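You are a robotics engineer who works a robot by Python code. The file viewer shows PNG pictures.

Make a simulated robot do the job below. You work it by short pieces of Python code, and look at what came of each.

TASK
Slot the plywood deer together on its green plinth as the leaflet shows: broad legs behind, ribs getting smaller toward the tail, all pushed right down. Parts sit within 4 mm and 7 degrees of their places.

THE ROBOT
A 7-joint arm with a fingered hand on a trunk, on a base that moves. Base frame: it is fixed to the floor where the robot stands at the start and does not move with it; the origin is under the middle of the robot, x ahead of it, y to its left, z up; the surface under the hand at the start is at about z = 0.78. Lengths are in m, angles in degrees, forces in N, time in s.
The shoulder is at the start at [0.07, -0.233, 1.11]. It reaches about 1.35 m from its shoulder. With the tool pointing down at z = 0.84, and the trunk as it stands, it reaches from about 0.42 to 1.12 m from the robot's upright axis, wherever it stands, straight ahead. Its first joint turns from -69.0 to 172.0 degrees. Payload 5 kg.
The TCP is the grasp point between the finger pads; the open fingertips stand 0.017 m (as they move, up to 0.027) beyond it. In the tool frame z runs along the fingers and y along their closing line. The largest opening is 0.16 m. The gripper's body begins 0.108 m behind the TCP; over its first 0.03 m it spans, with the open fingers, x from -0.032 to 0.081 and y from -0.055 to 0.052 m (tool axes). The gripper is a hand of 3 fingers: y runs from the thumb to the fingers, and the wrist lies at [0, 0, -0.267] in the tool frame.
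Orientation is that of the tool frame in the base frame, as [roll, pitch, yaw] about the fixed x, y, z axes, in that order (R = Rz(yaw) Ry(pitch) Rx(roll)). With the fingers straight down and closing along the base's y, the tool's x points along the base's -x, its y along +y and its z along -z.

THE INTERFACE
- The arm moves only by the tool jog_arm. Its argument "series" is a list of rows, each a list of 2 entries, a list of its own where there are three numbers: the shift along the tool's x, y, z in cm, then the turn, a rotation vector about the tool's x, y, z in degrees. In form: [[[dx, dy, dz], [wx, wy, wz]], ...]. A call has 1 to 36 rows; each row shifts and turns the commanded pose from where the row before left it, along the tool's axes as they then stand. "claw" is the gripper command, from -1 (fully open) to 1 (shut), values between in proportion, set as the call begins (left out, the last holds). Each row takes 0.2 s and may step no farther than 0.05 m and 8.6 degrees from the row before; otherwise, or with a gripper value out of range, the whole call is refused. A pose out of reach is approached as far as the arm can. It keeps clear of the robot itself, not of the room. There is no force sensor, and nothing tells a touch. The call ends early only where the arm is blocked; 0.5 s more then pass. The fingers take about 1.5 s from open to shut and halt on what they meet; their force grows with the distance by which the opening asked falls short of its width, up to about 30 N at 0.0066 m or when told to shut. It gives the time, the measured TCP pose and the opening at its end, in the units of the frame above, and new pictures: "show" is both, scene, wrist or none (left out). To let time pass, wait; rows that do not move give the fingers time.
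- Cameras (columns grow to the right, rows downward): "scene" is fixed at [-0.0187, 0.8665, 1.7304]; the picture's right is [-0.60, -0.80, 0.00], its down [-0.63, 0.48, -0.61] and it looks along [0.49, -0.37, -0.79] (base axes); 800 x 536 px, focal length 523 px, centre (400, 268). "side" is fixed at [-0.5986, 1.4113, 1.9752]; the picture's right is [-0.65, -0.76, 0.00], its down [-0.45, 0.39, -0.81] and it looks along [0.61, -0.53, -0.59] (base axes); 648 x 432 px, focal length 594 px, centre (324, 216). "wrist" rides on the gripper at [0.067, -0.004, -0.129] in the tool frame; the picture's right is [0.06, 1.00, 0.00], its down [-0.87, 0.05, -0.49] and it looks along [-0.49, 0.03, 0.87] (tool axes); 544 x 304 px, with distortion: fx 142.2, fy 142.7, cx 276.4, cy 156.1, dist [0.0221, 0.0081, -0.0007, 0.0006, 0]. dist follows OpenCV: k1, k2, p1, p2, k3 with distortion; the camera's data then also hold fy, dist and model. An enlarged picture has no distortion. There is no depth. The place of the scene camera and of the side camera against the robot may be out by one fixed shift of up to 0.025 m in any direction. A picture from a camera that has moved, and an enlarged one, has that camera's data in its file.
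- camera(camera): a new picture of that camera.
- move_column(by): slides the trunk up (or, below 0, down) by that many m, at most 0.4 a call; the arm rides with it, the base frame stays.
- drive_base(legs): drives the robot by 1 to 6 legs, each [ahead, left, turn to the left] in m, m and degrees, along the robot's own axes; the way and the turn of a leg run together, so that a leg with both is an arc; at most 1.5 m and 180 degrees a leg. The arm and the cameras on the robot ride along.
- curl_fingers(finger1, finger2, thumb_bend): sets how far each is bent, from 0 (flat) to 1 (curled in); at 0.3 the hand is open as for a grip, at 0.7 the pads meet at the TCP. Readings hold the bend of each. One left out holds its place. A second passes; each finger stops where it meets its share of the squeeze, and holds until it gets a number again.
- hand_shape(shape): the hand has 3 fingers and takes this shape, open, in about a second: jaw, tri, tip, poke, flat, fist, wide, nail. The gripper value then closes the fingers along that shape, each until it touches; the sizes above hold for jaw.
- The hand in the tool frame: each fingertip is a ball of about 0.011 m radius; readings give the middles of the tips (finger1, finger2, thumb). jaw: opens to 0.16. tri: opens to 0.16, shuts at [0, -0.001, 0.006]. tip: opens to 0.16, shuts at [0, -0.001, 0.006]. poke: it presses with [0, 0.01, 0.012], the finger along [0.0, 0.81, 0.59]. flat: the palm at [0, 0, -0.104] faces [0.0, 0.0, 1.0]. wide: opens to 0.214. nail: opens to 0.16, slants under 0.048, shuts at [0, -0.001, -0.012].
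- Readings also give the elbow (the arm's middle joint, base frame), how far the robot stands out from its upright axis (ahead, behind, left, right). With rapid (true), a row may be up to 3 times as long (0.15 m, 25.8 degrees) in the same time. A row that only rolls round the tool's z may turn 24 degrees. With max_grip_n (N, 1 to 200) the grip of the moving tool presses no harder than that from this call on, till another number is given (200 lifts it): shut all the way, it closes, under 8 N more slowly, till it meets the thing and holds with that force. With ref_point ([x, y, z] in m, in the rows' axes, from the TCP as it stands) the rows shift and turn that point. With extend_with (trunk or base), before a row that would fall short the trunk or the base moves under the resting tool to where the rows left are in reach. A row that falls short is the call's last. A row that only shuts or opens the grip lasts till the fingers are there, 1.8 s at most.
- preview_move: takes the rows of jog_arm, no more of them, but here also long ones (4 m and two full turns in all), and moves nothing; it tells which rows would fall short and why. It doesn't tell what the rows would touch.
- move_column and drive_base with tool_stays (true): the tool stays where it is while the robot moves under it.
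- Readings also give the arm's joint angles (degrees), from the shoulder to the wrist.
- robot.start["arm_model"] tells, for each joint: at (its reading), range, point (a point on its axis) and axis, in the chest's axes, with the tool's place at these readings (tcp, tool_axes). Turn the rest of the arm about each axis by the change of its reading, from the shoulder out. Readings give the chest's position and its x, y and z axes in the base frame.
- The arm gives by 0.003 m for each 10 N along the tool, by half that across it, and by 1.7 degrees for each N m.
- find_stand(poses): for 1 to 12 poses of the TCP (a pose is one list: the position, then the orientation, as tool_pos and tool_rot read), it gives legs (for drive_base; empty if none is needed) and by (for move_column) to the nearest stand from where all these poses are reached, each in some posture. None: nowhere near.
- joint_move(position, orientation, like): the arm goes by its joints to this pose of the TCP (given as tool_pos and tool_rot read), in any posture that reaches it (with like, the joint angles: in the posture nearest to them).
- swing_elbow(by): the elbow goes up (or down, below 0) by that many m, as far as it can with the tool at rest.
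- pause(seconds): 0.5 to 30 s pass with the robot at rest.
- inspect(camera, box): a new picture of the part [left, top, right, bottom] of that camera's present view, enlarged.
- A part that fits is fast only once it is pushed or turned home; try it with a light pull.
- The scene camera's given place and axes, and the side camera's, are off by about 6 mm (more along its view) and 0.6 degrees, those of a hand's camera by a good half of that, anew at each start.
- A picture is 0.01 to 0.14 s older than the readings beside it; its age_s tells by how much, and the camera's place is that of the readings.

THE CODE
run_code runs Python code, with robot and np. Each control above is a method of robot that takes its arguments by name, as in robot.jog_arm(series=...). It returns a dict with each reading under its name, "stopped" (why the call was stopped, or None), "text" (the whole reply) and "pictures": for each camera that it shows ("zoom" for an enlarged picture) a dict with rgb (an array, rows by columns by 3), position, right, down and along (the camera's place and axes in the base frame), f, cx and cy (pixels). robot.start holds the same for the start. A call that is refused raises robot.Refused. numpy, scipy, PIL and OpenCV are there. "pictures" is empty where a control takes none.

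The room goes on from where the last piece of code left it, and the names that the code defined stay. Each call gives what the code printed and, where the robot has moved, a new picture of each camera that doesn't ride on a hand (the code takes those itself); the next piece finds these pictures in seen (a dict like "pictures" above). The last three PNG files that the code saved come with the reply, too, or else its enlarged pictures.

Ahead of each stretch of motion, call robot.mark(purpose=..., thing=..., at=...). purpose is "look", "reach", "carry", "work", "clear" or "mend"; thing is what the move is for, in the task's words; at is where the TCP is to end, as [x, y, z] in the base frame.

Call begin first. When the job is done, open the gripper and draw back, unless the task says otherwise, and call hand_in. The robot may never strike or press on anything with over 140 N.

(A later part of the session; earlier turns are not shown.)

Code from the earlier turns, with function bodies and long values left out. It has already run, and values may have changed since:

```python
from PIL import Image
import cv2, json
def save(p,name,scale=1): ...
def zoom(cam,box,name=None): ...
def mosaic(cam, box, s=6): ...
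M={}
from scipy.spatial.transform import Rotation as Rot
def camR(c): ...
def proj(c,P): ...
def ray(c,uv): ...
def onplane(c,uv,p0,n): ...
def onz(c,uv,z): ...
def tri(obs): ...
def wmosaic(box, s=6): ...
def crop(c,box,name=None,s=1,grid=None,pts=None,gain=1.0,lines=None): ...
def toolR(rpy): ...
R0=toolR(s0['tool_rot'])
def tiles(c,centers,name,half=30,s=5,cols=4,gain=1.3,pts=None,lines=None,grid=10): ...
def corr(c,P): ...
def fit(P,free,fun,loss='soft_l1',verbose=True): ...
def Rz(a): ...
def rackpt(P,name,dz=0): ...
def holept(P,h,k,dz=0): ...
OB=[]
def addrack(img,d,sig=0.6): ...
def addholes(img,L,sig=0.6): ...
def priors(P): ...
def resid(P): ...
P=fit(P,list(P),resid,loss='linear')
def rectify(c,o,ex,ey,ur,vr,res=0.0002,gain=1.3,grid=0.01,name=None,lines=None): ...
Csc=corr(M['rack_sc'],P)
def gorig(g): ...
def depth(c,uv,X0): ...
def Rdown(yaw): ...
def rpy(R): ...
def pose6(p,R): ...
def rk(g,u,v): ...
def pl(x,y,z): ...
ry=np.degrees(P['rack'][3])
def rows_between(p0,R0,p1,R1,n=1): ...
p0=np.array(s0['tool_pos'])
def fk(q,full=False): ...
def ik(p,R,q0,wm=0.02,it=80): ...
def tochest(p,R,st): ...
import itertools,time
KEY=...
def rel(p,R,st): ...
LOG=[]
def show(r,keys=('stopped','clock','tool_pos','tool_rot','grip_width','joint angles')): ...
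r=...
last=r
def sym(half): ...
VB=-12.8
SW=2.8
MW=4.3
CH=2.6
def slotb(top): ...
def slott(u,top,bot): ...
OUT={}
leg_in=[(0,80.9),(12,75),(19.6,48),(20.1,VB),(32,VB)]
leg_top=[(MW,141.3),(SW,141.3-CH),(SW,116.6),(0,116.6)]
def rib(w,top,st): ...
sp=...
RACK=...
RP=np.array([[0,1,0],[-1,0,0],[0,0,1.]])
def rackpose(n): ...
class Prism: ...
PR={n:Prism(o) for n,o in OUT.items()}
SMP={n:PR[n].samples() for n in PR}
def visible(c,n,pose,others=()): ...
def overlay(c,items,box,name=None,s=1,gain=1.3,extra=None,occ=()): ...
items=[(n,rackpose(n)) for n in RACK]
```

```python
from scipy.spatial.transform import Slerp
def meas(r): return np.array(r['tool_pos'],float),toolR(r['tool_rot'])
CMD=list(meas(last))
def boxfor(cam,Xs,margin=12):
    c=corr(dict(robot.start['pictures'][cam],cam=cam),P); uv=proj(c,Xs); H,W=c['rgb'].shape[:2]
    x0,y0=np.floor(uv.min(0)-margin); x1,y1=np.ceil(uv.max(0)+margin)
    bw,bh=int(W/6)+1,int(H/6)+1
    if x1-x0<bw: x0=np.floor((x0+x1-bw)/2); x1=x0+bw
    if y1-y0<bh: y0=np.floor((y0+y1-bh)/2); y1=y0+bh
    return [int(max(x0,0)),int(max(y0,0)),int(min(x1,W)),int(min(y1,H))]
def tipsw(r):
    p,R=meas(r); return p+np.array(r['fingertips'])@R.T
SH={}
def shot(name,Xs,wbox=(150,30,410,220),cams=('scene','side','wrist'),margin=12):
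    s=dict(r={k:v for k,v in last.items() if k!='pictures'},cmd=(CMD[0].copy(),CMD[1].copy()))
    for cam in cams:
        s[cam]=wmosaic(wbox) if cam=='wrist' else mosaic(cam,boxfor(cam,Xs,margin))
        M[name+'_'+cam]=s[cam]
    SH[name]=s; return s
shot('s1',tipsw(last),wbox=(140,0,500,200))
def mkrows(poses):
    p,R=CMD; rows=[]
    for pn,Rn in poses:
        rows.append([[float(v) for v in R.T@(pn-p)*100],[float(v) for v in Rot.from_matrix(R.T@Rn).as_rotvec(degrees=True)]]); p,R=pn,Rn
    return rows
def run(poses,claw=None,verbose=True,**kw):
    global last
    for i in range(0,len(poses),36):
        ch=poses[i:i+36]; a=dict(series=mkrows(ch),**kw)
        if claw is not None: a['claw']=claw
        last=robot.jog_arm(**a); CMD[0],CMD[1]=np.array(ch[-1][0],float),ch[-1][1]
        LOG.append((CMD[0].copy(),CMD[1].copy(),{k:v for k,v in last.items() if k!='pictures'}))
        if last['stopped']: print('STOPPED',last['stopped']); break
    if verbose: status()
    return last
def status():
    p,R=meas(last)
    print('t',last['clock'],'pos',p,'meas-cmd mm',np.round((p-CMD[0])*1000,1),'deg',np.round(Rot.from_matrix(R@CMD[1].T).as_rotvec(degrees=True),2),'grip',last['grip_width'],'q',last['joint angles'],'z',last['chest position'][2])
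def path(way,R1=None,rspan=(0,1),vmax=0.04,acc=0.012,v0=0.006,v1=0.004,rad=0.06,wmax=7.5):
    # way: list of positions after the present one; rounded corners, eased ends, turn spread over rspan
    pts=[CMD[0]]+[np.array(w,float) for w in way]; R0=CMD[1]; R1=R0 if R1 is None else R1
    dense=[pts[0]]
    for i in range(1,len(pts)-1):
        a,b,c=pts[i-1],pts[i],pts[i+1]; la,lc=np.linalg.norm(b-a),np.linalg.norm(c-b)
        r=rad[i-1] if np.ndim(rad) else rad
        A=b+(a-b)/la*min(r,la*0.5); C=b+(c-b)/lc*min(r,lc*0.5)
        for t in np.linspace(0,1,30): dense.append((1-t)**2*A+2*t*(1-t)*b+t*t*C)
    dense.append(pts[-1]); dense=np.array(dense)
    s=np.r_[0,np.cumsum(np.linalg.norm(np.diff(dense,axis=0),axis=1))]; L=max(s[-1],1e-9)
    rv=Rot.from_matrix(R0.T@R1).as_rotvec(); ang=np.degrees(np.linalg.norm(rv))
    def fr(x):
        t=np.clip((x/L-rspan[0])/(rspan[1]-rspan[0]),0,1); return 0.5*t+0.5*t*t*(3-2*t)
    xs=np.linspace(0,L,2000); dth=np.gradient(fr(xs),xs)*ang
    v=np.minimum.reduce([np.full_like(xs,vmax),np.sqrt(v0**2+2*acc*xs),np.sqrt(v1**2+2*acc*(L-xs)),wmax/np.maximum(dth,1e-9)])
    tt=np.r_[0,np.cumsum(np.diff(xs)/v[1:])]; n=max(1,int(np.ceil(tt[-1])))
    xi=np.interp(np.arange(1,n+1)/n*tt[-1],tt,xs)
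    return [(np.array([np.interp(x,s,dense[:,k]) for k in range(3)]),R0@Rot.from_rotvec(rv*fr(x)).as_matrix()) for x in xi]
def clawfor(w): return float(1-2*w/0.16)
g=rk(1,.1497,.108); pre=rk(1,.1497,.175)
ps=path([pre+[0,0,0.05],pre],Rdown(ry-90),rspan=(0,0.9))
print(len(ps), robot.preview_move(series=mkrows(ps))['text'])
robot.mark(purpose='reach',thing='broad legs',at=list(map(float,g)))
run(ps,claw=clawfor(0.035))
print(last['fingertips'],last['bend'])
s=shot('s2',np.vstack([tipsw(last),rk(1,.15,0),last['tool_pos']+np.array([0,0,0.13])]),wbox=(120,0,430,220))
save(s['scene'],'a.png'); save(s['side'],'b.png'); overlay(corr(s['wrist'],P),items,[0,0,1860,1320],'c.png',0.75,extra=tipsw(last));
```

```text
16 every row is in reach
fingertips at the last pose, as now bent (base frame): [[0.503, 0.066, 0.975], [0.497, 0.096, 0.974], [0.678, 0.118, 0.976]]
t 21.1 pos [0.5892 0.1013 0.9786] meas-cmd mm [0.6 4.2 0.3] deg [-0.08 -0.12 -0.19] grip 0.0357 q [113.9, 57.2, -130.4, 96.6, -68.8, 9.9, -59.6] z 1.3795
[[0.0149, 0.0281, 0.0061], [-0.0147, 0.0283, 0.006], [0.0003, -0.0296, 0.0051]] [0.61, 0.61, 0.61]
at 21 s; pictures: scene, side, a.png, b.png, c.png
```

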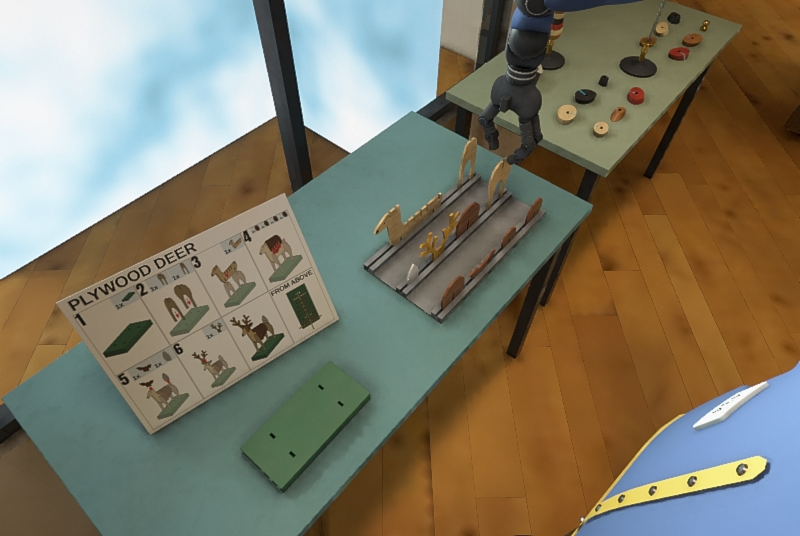

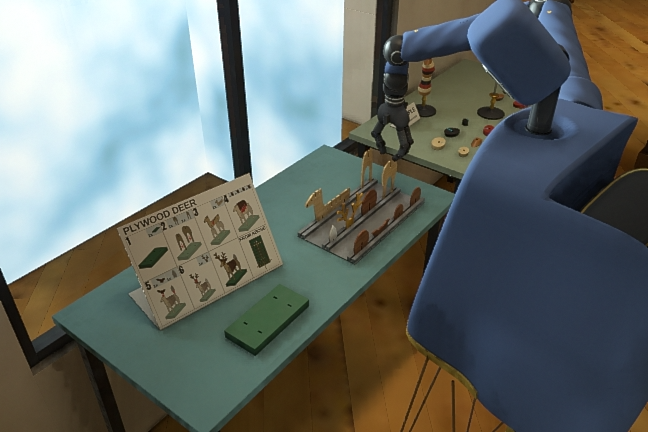

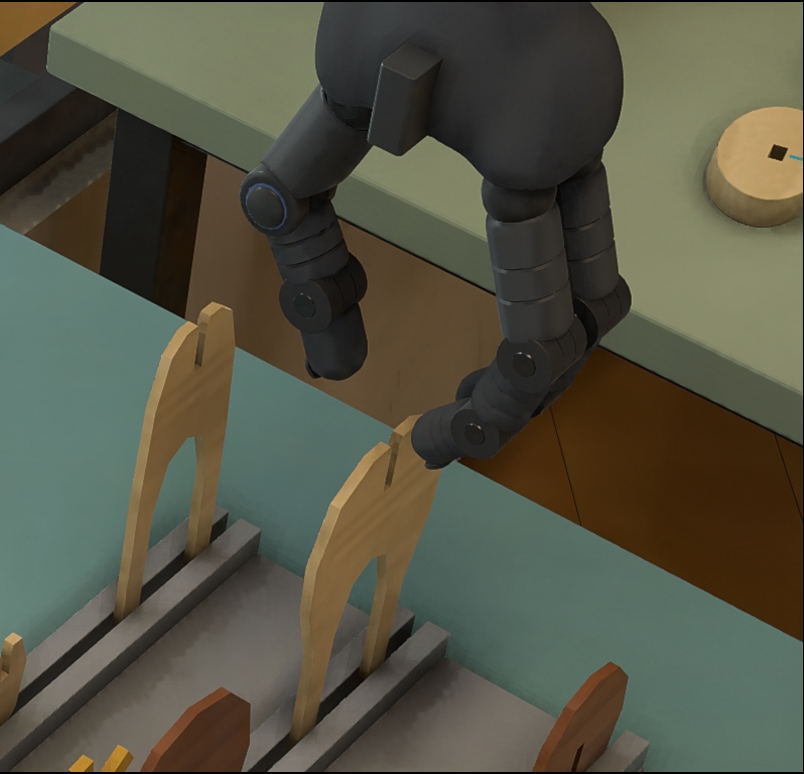

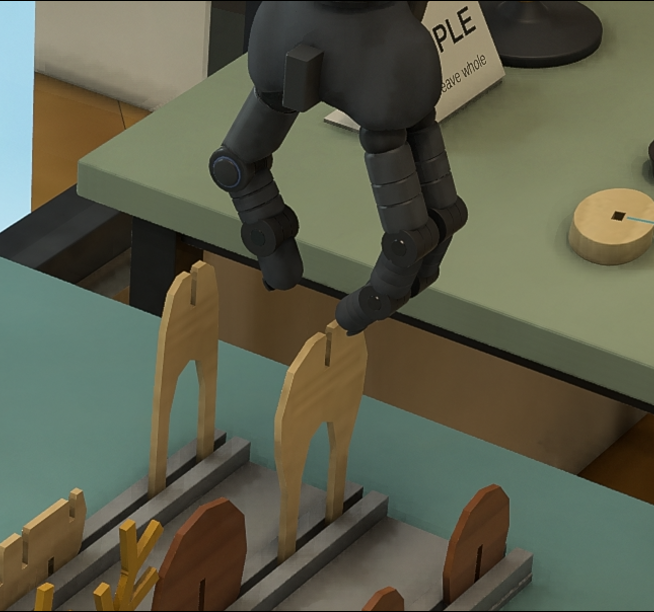

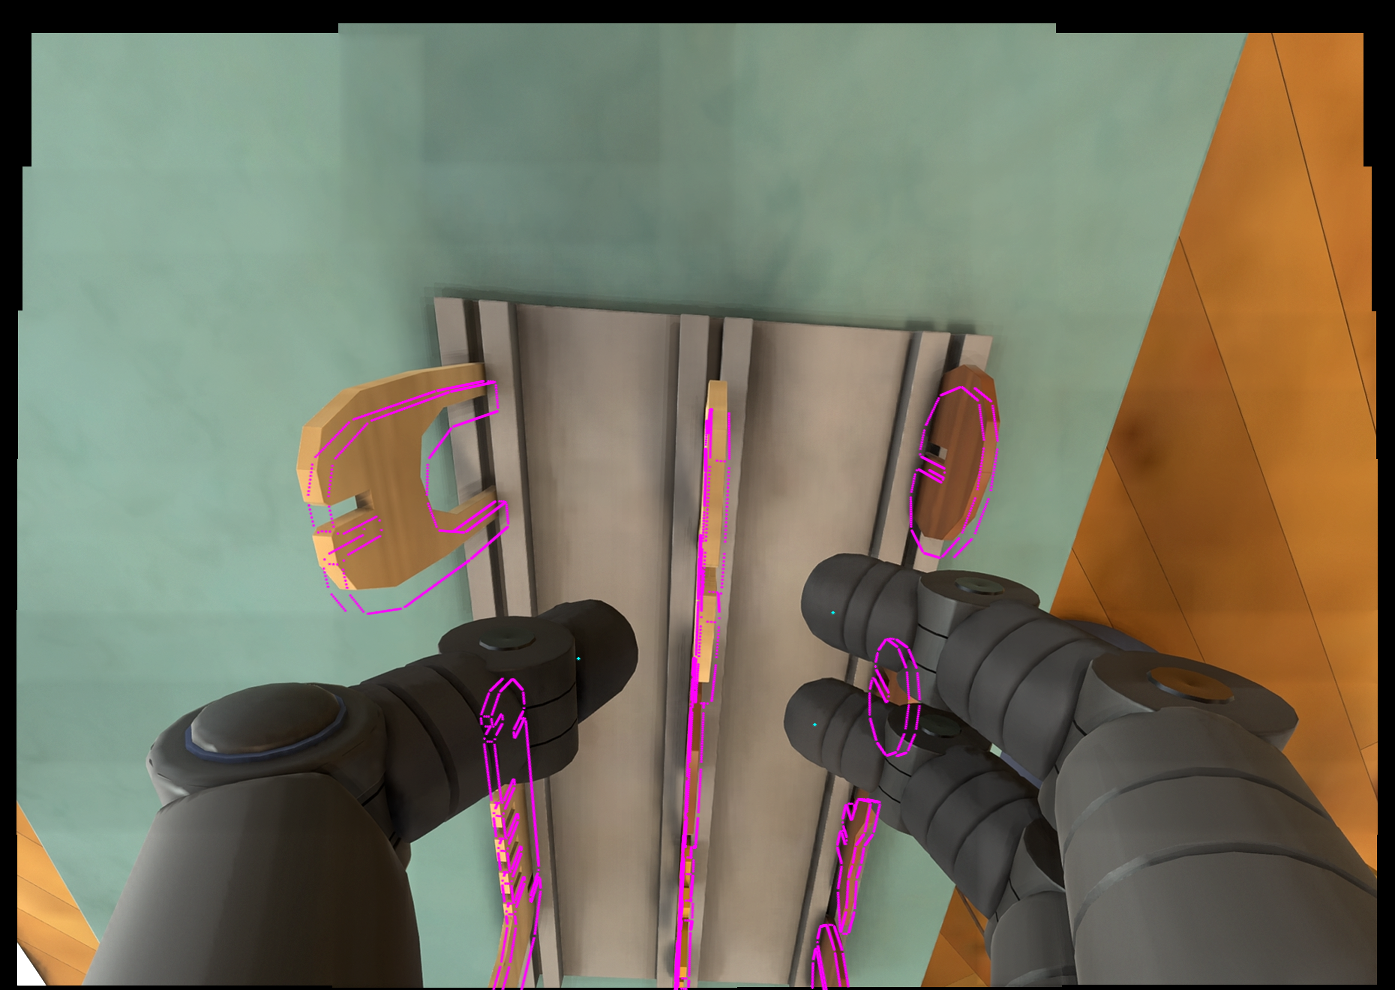

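```python
from scipy.ndimage import map_coordinates, gaussian_filter, gaussian_filter1d
_IMC={}
def imf(c):
    k=id(c['rgb'])
    if k not in _IMC:
        if len(_IMC)>12: _IMC.clear()
        a=c['rgb'].astype(np.float32); _IMC[k]=(c['rgb'],gaussian_filter(a,(0.6,0.6,0)),cv2.erode((a.sum(2)>0).astype(np.uint8),np.ones((9,9),np.uint8)))
    return _IMC[k][1:]
def iswood(col):
    r,g,b=col[...,0],col[...,1],col[...,2]
    return (r>g*1.08)&(r>b*1.45)&(r>30)
def iswhite(col):
    r,g,b=col[...,0],col[...,1],col[...,2]
    return (r>g*0.99)&(r>85)
def edges(c,W,Tw,k,thr=5.0,test=None,uniq=0.6):
    im,valid=imf(c); H,Wd=im.shape[:2]
    uv=proj(c,W); t=proj(c,W+Tw*1e-4)-uv; tl=np.linalg.norm(t,axis=1); t/=np.maximum(tl,1e-9)[:,None]; n=np.c_[-t[:,1],t[:,0]]
    ok=(uv[:,0]>k+5)&(uv[:,1]>k+5)&(uv[:,0]<Wd-k-5)&(uv[:,1]<H-k-5)
    ds=np.arange(-k-3,k+3.01,0.5)
    G=uv[:,None,None]+ds[None,:,None,None]*n[:,None,None]+np.array([-1,0,1.])[None,None,:,None]*t[:,None,None]-0.5
    pr=np.stack([map_coordinates(im[...,ch],[G[...,1],G[...,0]],order=1,mode='nearest') for ch in range(3)],-1).mean(2)
    ok&=map_coordinates(valid,[G[:,:,1,1],G[:,:,1,0]],order=0).min(1)>0
    g=np.linalg.norm(gaussian_filter1d(pr,1.2,axis=1,order=1),axis=2)*2
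    pk=np.zeros_like(g,bool); pk[:,1:-1]=(g[:,1:-1]>=g[:,:-2])&(g[:,1:-1]>g[:,2:]); pk&=(np.abs(ds)<=k)[None]; pk&=g>thr
    if test is not None:
        tt=test(pr); tl_=np.roll(tt,5,1)|np.roll(tt,-5,1); pk&=tl_
    sc=np.where(pk,np.minimum(g,4*thr)*np.exp(-0.5*(ds/(0.6*k))**2)[None],0)
    j=sc.argmax(1); i=np.arange(len(j)); ok&=sc[i,j]>0; j=np.clip(j,1,len(ds)-2)
    a,b,cc=g[i,j-1],g[i,j],g[i,j+1]; off=ds[j]+0.25*(a-cc)/np.minimum(a-2*b+cc,-1e-6)
    # gradient must be across the edge
    q=uv+off[:,None]*n
    def at(p): return np.stack([map_coordinates(im[...,ch],[p[:,1]-.5,p[:,0]-.5],order=1,mode='nearest') for ch in range(3)],-1)
    gn=np.linalg.norm(at(q+n)-at(q-n),axis=1); gt=np.linalg.norm(at(q+t)-at(q-t),axis=1)
    ok&=gt<0.45*gn+1.0
    wgt=np.minimum(1,tl/1e-4*0.001/2.0)   # fewer independent samples where they crowd
    return ok,q,n,np.sqrt(wgt)*np.minimum(1,b/(3*thr))
# rails as prisms
def setrails():
    w,g,p,L=P['rackdim']; PR['rail']=Prism([(-L*500,-13),(L*500,-13),(L*500,0),(-L*500,0)],t=w); SMP['rail']=PR['rail'].samples(0.003)
setrails()
def railposes(Q):
    w,g,p,L=Q['rackdim']; Rr=Rz(Q['rack'][3])
    return [('rail',(Q['rack'][:3]+Rr@np.array([gi*p+sg*(g+w)/2,0,0]),Rr@RP)) for gi in (1,0,-1) for sg in (1,-1)]
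def rackposeQ(Q,n):
    g,u=RACK[n]; Rr=Rz(Q['rack'][3]); d=Q.get('d_'+n,np.zeros(2))
    return Q['rack'][:3]+Rr@np.array([(1-g)*Q['rackdim'][2]+d[1],-u/1000+d[0],0]),Rr@RP
tiles(M['s2_wrist'],[(620,410),(950,430),(1270,455)],'a.png',half=70,s=3,cols=3,grid=20)
crop(M['s1_wrist'],[560,0,2160,760],'b.png',0.9,100)
a=crop(M['s2_scene'],[280,290,520,490],None,3,20,gain=2.5); b=crop(M['s2_side'],[240,230,400,363],None,4.5,20,gain=2.5)
Image.fromarray(np.hstack([a[:598],b[:598]])).save('c.png')
print(proj(corr(M['s2_scene'],P),tipsw(last)),proj(corr(M['s2_side'],P),tipsw(last)))
```

```text
[[477.7989 399.2308]
 [435.0921 437.5751]
 [331.6539 350.6934]] [[379.4336 295.4504]
 [351.5473 316.4395]
 [279.891  272.4696]]
at 21 s; pictures: a.png, b.png, c.png
```

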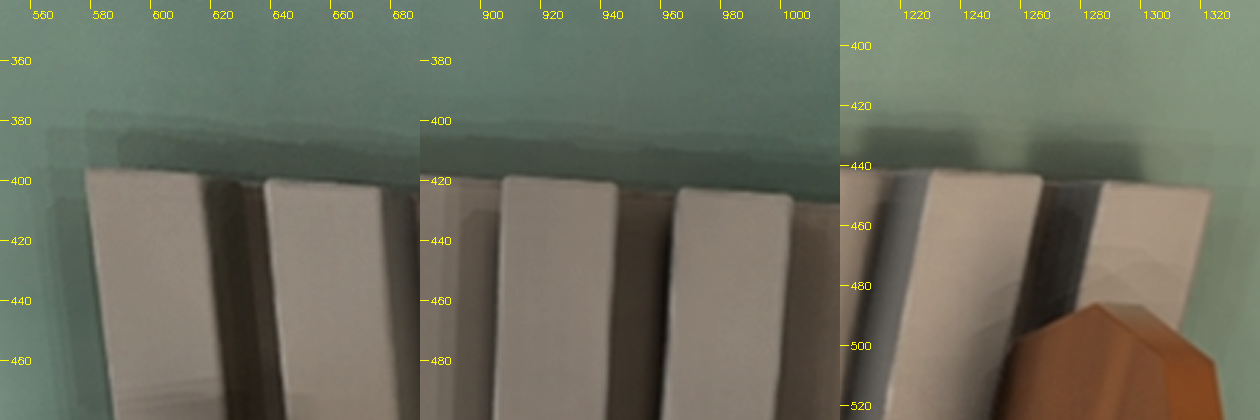

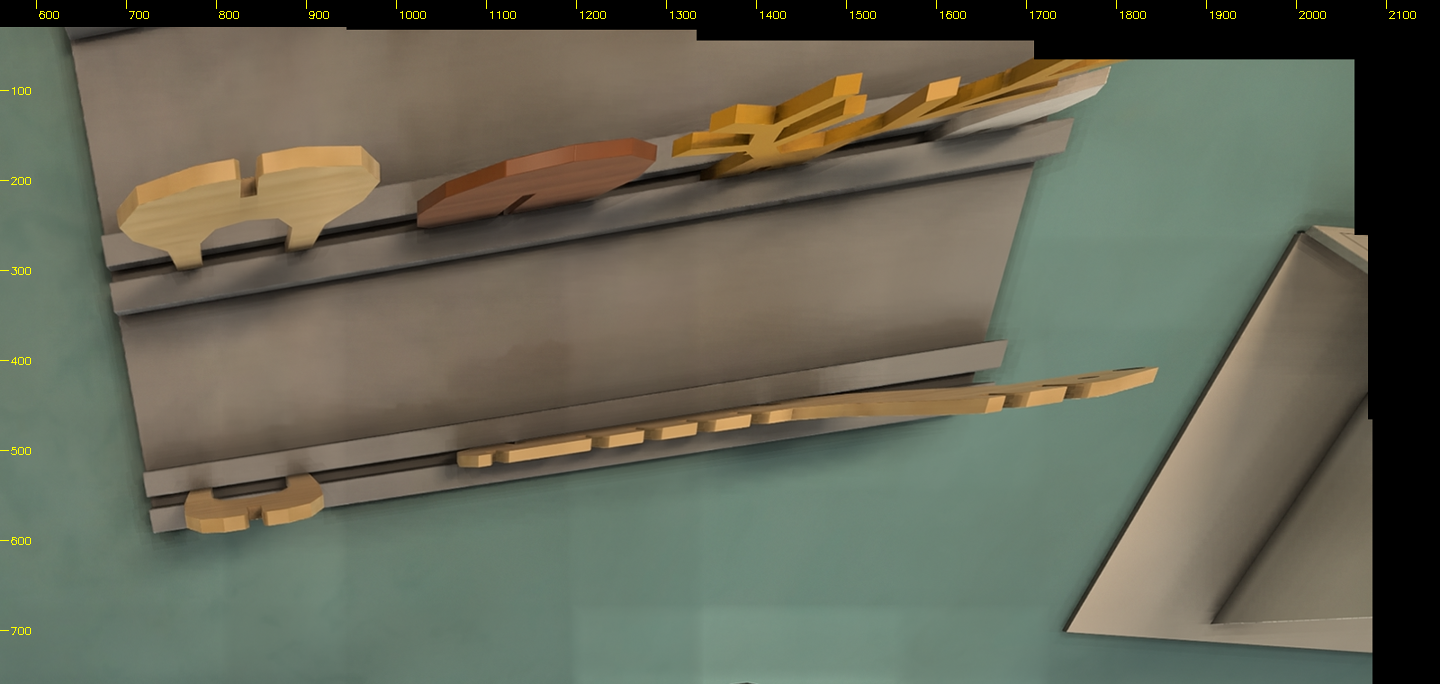

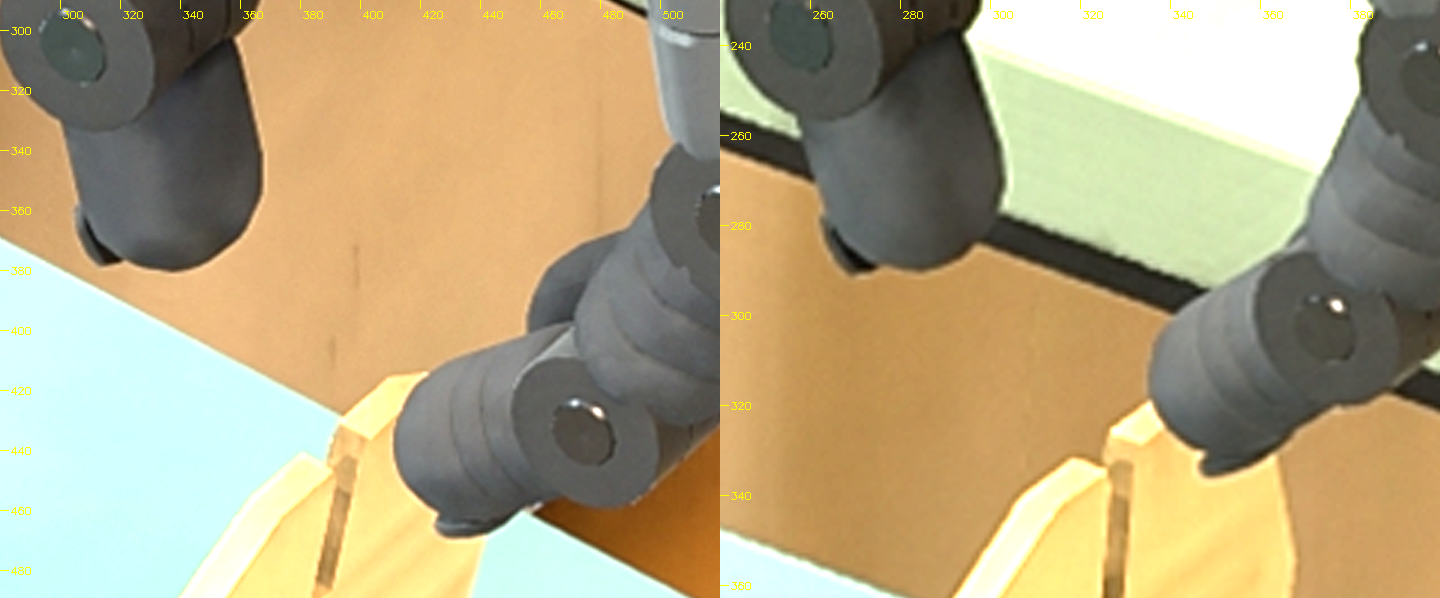

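```python
addrack('s2_wrist',dict(A0f=(578.7,396.3),A1f=(617,398.3),B0f=(638.3,399.7),B1f=(677,402.3),C0f=(907.7,418.7),C1f=(945.7,421),D0f=(966.3,422.3),D1f=(1004.7,425),E0f=(1230.7,441.7),E1f=(1267.7,443.7),F0f=(1288,445.3),F1f=(1324.3,448.3)))
t2=tipsw(SH['s2']['r'])
for img,L in (('s2_scene',{1:(438.5,437.5),2:(337,349.5)}),('s2_side',{1:(353,316),2:(283,271)})):
    for i,uv in L.items(): OB.append((img,(lambda P,i=i:t2[i]),np.array(uv,float),2.0))
P=fit(P,list(P),resid,loss='linear')
items=[(n,rackposeQ(P,n)) for n in RACK]
overlay(corr(M['s2_wrist'],P),items+railposes(P),[200,300,1700,1320],'a.png',0.9,extra=t2)
overlay(corr(M['s1_wrist'],P),items+railposes(P),[600,30,1900,620],'b.png',1.1);
```

```text
shift [0.0024 0.0057 0.0155] +- [0.0054 0.0049 0.0046]
scene_t [0.0014 0.0024 0.0051] +- [0.0042 0.0042 0.0042]
scene_r [ 0.0074  0.01   -0.    ] +- [0.0008 0.0018 0.0022]
side_t [-0.0011 -0.0015 -0.0026] +- [0.0044 0.0043 0.0042]
side_r [ 0.0068 -0.0033 -0.0034] +- [0.0009 0.0022 0.0018]
wrist_t [-0.0025  0.0021  0.0062] +- [0.0005 0.0009 0.0006]
wrist_r [ 0.0027 -0.002  -0.0022] +- [0.0025 0.0019 0.0022]
rack [0.5624 0.2413 0.7994 0.2026] +- [0.0006 0.0005 0.0007 0.0026]
rackdim [0.0115 0.0065 0.1003 0.4299] +- [0.0001 0.0001 0.0002 0.0008]
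pl [0.3861 0.7751 0.8085 0.2223] +- [0.0021 0.0016 0.0008 0.0027]
pldim [0.1242 0.0522 0.0521 0.0127 0.0055] +- [0.0003 0.0002 0.0002 0.0001 0.0001]
rms 0.47317500617373737 233
at 21 s; pictures: a.png, b.png
```

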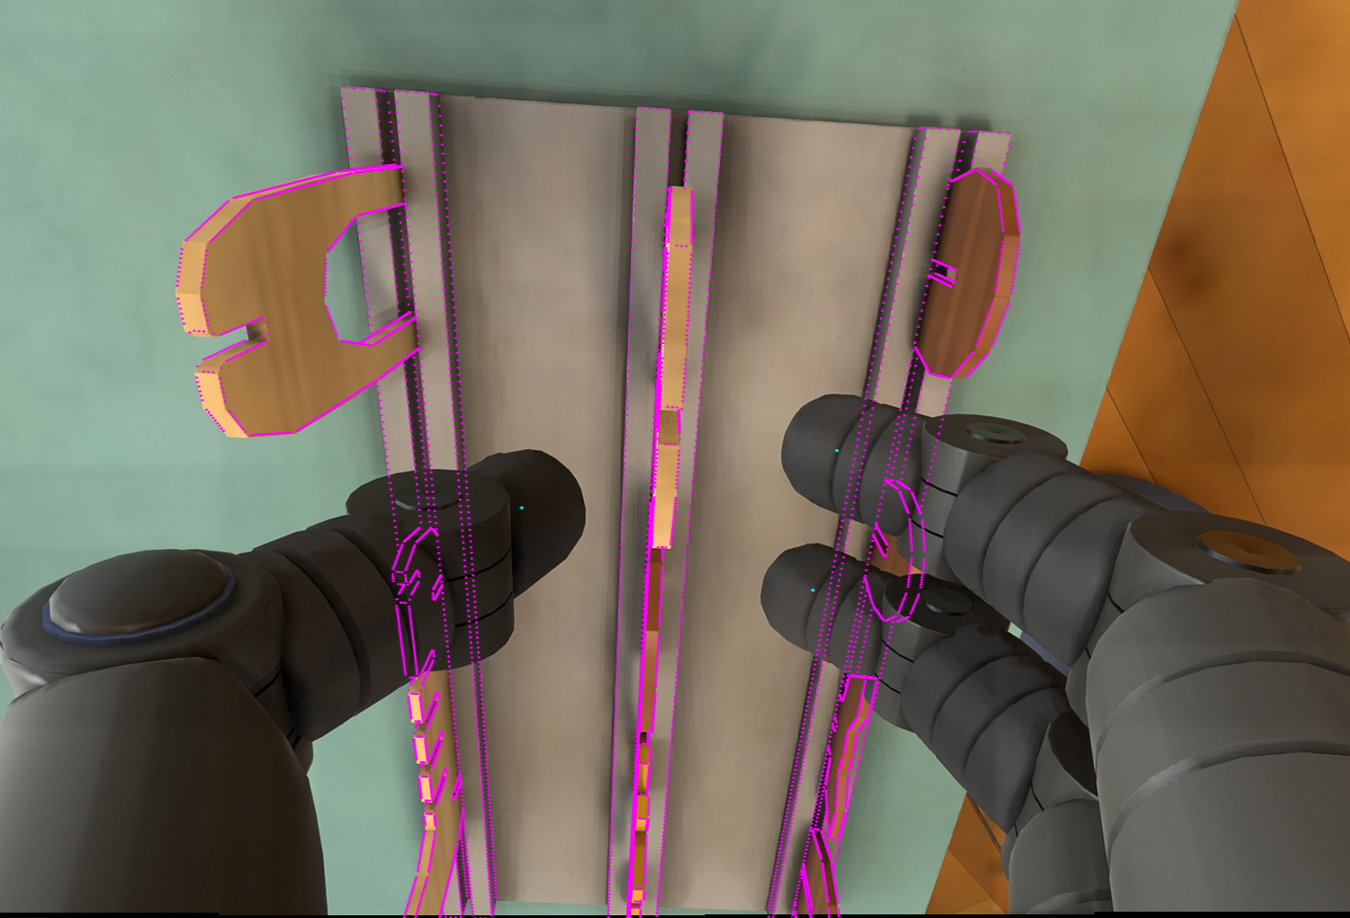

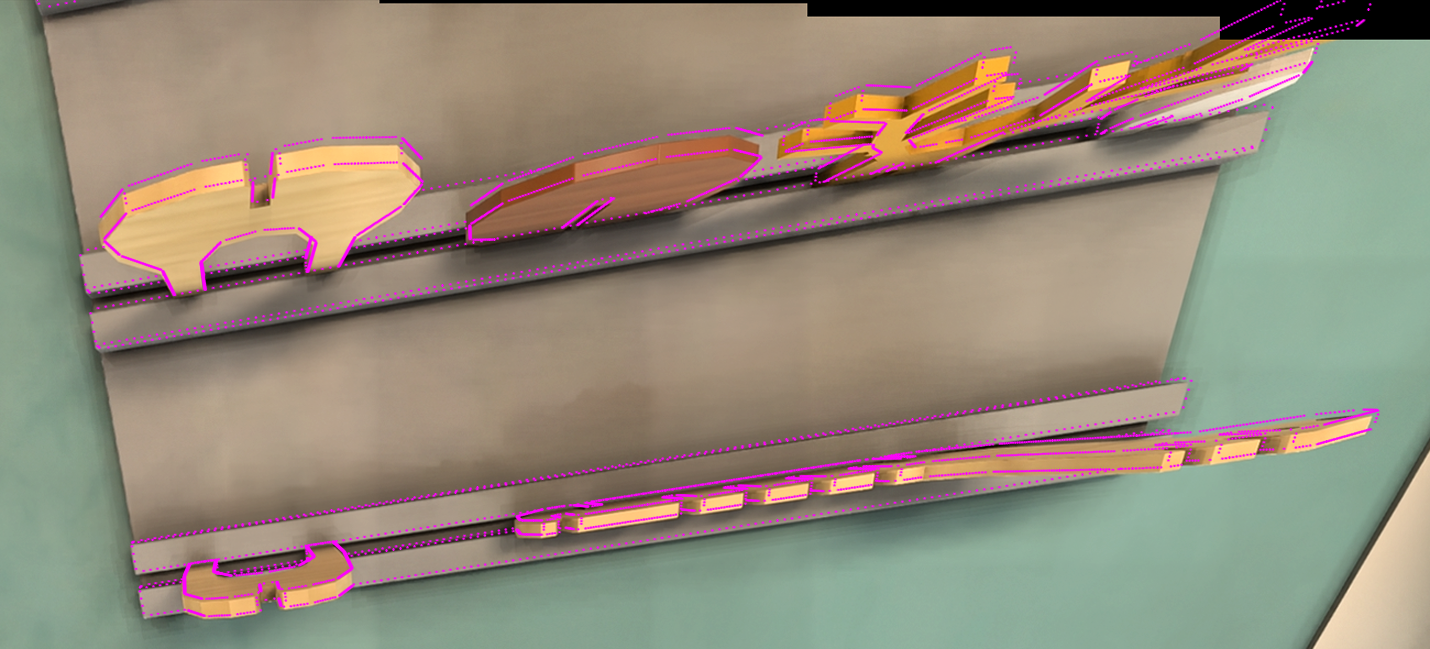

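```python
SH['s0']=dict(r={k:v for k,v in robot.start.items() if k!='pictures'})
for k,v in M.items():
    v['shot']={'w0':'s0','hand_sc':'s0','hand_sd':'s0','rack_sc':'s0','rack_sd':'s0','pl_sc':'s0','pl_sd':'s0'}.get(k,k.split('_')[0])
def toolpose(sh,Q):
    p,R=meas(SH[sh]['r']); d=Q.get('e_'+sh)
    if d is None: return p,R
    return p+d[:3],Rot.from_rotvec(d[3:]).as_matrix()@R
def corr(c,Q):
    d=dict(c); cam=c['cam']; R=camR(c); t=Q[cam+'_t']; w=Q[cam+'_r']
    if cam=='wrist':
        pos=c['position']+R@t; R2=R@Rot.from_rotvec(w).as_matrix()
        e=Q.get('e_'+c.get('shot',''))
        if e is not None:
            p,_=meas(SH[c['shot']]['r']); dR=Rot.from_rotvec(e[3:]).as_matrix(); pos=p+e[:3]+dR@(pos-p); R2=dR@R2
        d['position']=pos
    else:
        d['position']=c['position']+t+Q['shift']; R2=R@Rot.from_rotvec(w).as_matrix()
    d['right'],d['down'],d['along']=R2.T; return d
def tipQ(sh,i,Q):
    p,R=toolpose(sh,Q); return p+R@np.array(SH[sh]['r']['fingertips'][i])
OB=[o for o in OB if o[3]<1.5]
def addtips(img,L,sig):
    sh=M[img]['shot']
    for i,uv in L.items(): OB.append((img,(lambda Q,i=i,sh=sh:tipQ(sh,i,Q)),np.array(uv,float),sig))
addtips('hand_sc',{0:(202,525),1:(146.5,485.5),2:(543,337)},2.5); addtips('hand_sd',{0:(222,554.5),1:(184.5,536),2:(435.5,452.5)},2.5)
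addtips('s2_scene',{1:(438.5,437.5),2:(337,349.5)},1.5); addtips('s2_side',{1:(353,316),2:(283,271)},1.5)
addtips('s2_wrist',{0:(1131,800),1:(1105,957),2:(783,868)},4)
for sh in ('s0','s1','s2'): P['e_'+sh]=np.zeros(6)
for n in RACK: P['d_'+n]=np.zeros(2)
def holesamples(Q):
    X=[];Tn=[]
    dy,sf,sn,hl,hw=Q['pldim']
    for h in range(4):
        cs=[holept(Q,h,k) for k in range(4)]
        for k in range(4):
            a,b=cs[k],cs[(k+1)%4]; m=8 if k%2==0 else 3
            for f in (np.linspace(0.15,0.85,m) if m==8 else (0.3,0.5,0.7)): X.append(a+(b-a)*f); Tn.append((b-a)/np.linalg.norm(b-a))
    return np.array(X),np.array(Tn)
EO=[]  # (img, fn(Q)->points, q, n, w)
def notdark(c,uv,lim=0):
    return np.ones(len(uv),bool)
def gather_rack(img,Q,k,names,rails=True):
    c=corr(M[img],Q); its=[(n,rackposeQ(Q,n)) for n in names]+railposes(Q); out=[]
    for i,(n,pose) in enumerate(its):
        if n=='rail' and not rails: continue
        ok,sil=visible(c,n,pose,[it for j,it in enumerate(its) if j!=i]); X,Tn=SMP[n][:2]
        if n=='rail': ok&=X[:,2]>-1e-6
        else: ok&=X[:,2]>0.002
        if not ok.any(): continue
        X=X[ok]; W=X@pose[1].T+pose[0]
        o,q,nn,w=edges(c,W,Tn[ok]@pose[1].T,k,test=None if n=='rail' else (iswhite if n=='tail' else iswood))
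        if not o.any(): continue
        if n=='rail':
            w0,L0=Q['rackdim'][0],Q['rackdim'][3]
            def fn(Q,X=X[o],j=i-len(names),w0=PR['rail'].t,L0=PR['rail'].poly[:,0].max()*2):
                p,R=railposes(Q)[j][1]; return (X*[Q['rackdim'][3]/L0,Q['rackdim'][0]/w0,1])@R.T+p
        else:
            def fn(Q,X=X[o],n=n):
                p,R=rackposeQ(Q,n); return (X*Q['scale'])@R.T+p
        out.append((img,fn,q[o],nn[o],w[o]))
    return out
def gather_holes(img,Q,k,occ=()):
    c=corr(M[img],Q); W,Tn=holesamples(Q); o,q,nn,w=edges(c,W,Tn,k,thr=6)
    for m,(p2,R2) in occ: o&=~PR[m].blocks((W-p2)@R2,(c['position']-p2)@R2)
    return [(img,(lambda Q,o=o:holesamples(Q)[0][o]),q[o],nn[o],w[o])] if o.any() else []
def eres(Q,EO,sig=1.5):
    C={}; r=[]
    for img,fn,q,n,w in EO:
        if img not in C: C[img]=corr(M[img],Q)
        r.append(np.sum((proj(C[img],fn(Q))-q)*n,1)*w/sig)
    return np.concatenate(r) if r else np.zeros(0)
def priors2(Q):
    r=[priors(Q)]
    for k in Q:
        if k.startswith('e_'): r.append(Q[k]/np.array([.001]*3+[.002]*3)/(2 if k=='e_s0' else 1))
        if k.startswith('d_'): r.append(Q[k]/0.0007)
    return np.concatenate(r)
def obres(Q):
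    C={}; r=[]
    for img,fn,uv,sig in OB:
        if img not in C: C[img]=corr(M[img],Q)
        r.append((proj(C[img],fn(Q))[0]-uv)/sig)
    return np.concatenate(r)
P['scale']=1.0
t0=time.time()
for k in (8,3):
    EO=[]
    for img in ('rack_sc','rack_sd','w0','s1_wrist','s2_wrist'): EO+=gather_rack(img,P,k if img=='s1_wrist' else min(k,4),list(RACK))
    for img in ('pl_sc','pl_sd'): EO+=gather_holes(img,P,3)
    free=['e_s1'] if k==8 else list(P)
    P=fit(P,free,lambda Q:np.r_[eres(Q,EO),obres(Q),priors2(Q)],loss='cauchy')
    print(time.time()-t0)
for img in ('rack_sc','rack_sd','w0','s1_wrist','s2_wrist','pl_sc','pl_sd'):
    r=eres(P,[e for e in EO if e[0]==img],1); print(img,len(r),np.median(np.abs(r)))
```

```text
e_s1 [-0.0011  0.0012  0.0018 -0.0036 -0.0002  0.0007] +- [0.0001 0.0001 0.0001 0.0005 0.0003 0.0001]
rms 0.7568169425020871 25249
10.301809549331665
shift [0.0073 0.0052 0.013 ] +- [0.0055 0.0054 0.0054]
scene_t [0.0009 0.0026 0.006 ] +- [0.0042 0.0044 0.0051]
scene_r [ 0.0063  0.0123 -0.0007] +- [0.0003 0.0019 0.0025]
side_t [ 0.0002 -0.0017 -0.0033] +- [0.0043 0.0045 0.0051]
side_r [ 0.0066 -0.0013 -0.0042] +- [0.0003 0.0026 0.0019]
wrist_t [-0.0028  0.0017  0.0063] +- [0.0004 0.0004 0.0005]
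wrist_r [ 0.0025 -0.0019 -0.0028] +- [0.0013 0.002  0.0028]
rack [0.5631 0.2405 0.799  0.2023] +- [0.0009 0.0008 0.0011 0.0032]
rackdim [0.0117 0.0063 0.1    0.4294] +- [0.     0.     0.0002 0.0007]
pl [0.3875 0.7735 0.8081 0.2218] +- [0.0023 0.0016 0.0011 0.0032]
pldim [0.124  0.052  0.052  0.0126 0.0055] +- [0.0002 0.0001 0.0001 0.0001 0.0001]
e_s0 [ 0.0008 -0.0004 -0.0006  0.0003  0.0009 -0.0009] +- [0.0007 0.0008 0.0009 0.0015 0.0013 0.0013]
e_s1 [-0.0004  0.0006  0.0011 -0.0017  0.0006  0.0006] +- [0.0007 0.0008 0.0009 0.0015 0.0013 0.0013]
e_s2 [ 0.0002 -0.0005 -0.0009  0.0001  0.0011 -0.0004] +- [0.0008 0.0008 0.0009 0.0013 0.0015 0.0013]
d_legF [ 0.0001 -0.0001] +- [0.0003 0.    ]
d_legH [-0.0001 -0.0001] +- [0.0003 0.    ]
d_spine [-0.0001 -0.    ] +- [0.0001 0.    ]
d_rib1 [-0.0002 -0.    ] +- [0.0001 0.    ]
d_rib2 [-0.0001  0.    ] +- [0.0003 0.0001]
d_rib3 [-0.0001 -0.    ] +- [0.0003 0.    ]
d_rib4 [-0.0001 -0.0002] +- [0.0002 0.0001]
d_tail [ 0.0001 -0.    ] +- [0.0003 0.    ]
d_ears [ 0.     -0.0001] +- [0.0001 0.    ]
d_antl [-0.0001 -0.    ] +- [0.0001 0.    ]
scale 1.00147 +- 0.00171
rms 0.3037651987670279 25497
26.128074407577515
rack_sc 6185 0.20094169288063288
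rack_sd 6071 0.1555883711567554
w0 4254 0.22535105017066226
s1_wrist 4237 0.2217486756481873
s2_wrist 4297 0.22367874241358432
pl_sc 88 0.04083538133370954
pl_sd 88 0.10327133239771011
at 21 s; pictures: none, as the robot has not moved
```

```python
ry=np.degrees(P['rack'][3]); py=np.degrees(P['pl'][3])
CMD[0],CMD[1]=toolpose('s2',P)
def partpt(pose,u,v,w=0): return pose[0]+pose[1]@np.array([u,w,v])
poseH=rackposeQ(P,'legH')
g=partpt(poseH,0,0.104)
robot.mark(purpose='reach',thing='broad legs',at=list(map(float,g)))
run(path([g+[0,0,0.04],g],Rdown(ry-90),rspan=(0,0.5),vmax=0.025,rad=0.02))
hold=lambda n=1:[(CMD[0].copy(),CMD[1].copy())]*n
run(hold(),claw=1.0)
print(last['fingertips'],last['bend'])
s=shot('s3',np.vstack([tipsw(last),rk(1,.15,0),last['tool_pos']+np.array([0,0,0.15])]),wbox=(120,0,430,250))
items=[(n,rackposeQ(P,n)) for n in RACK]
overlay(corr(s['scene'],P),items,[0,0,804,800],'a.png',1.3,extra=tipsw(last),gain=1.8); save(s['side'],'b.png',1.6); overlay(corr(s['wrist'],P),items,[0,0,1860,1500],'c.png',0.75,extra=tipsw(last));
```

```text
t 22.6 pos [0.593  0.0902 0.9071] meas-cmd mm [-0.1 -3.5  4.1] deg [-0.08 -0.12 -0.09] grip 0.0357 q [103.3, 58.1, -123.7, 93.0, -67.4, 5.4, -62.4] z 1.3779
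t 24.7 pos [0.5922 0.0907 0.9047] meas-cmd mm [-0.9 -3.   1.7] deg [-0.24  0.16 -0.29] grip 0.0031 q [103.3, 58.1, -123.7, 93.1, -67.4, 5.4, -62.4] z 1.3779
[[0.0153, 0.0112, 0.0063], [-0.0146, 0.012, 0.0048], [-0.0002, -0.0097, 0.0041]] [0.7, 0.7, 0.71]
at 25 s; pictures: scene, side, a.png, b.png, c.png
```

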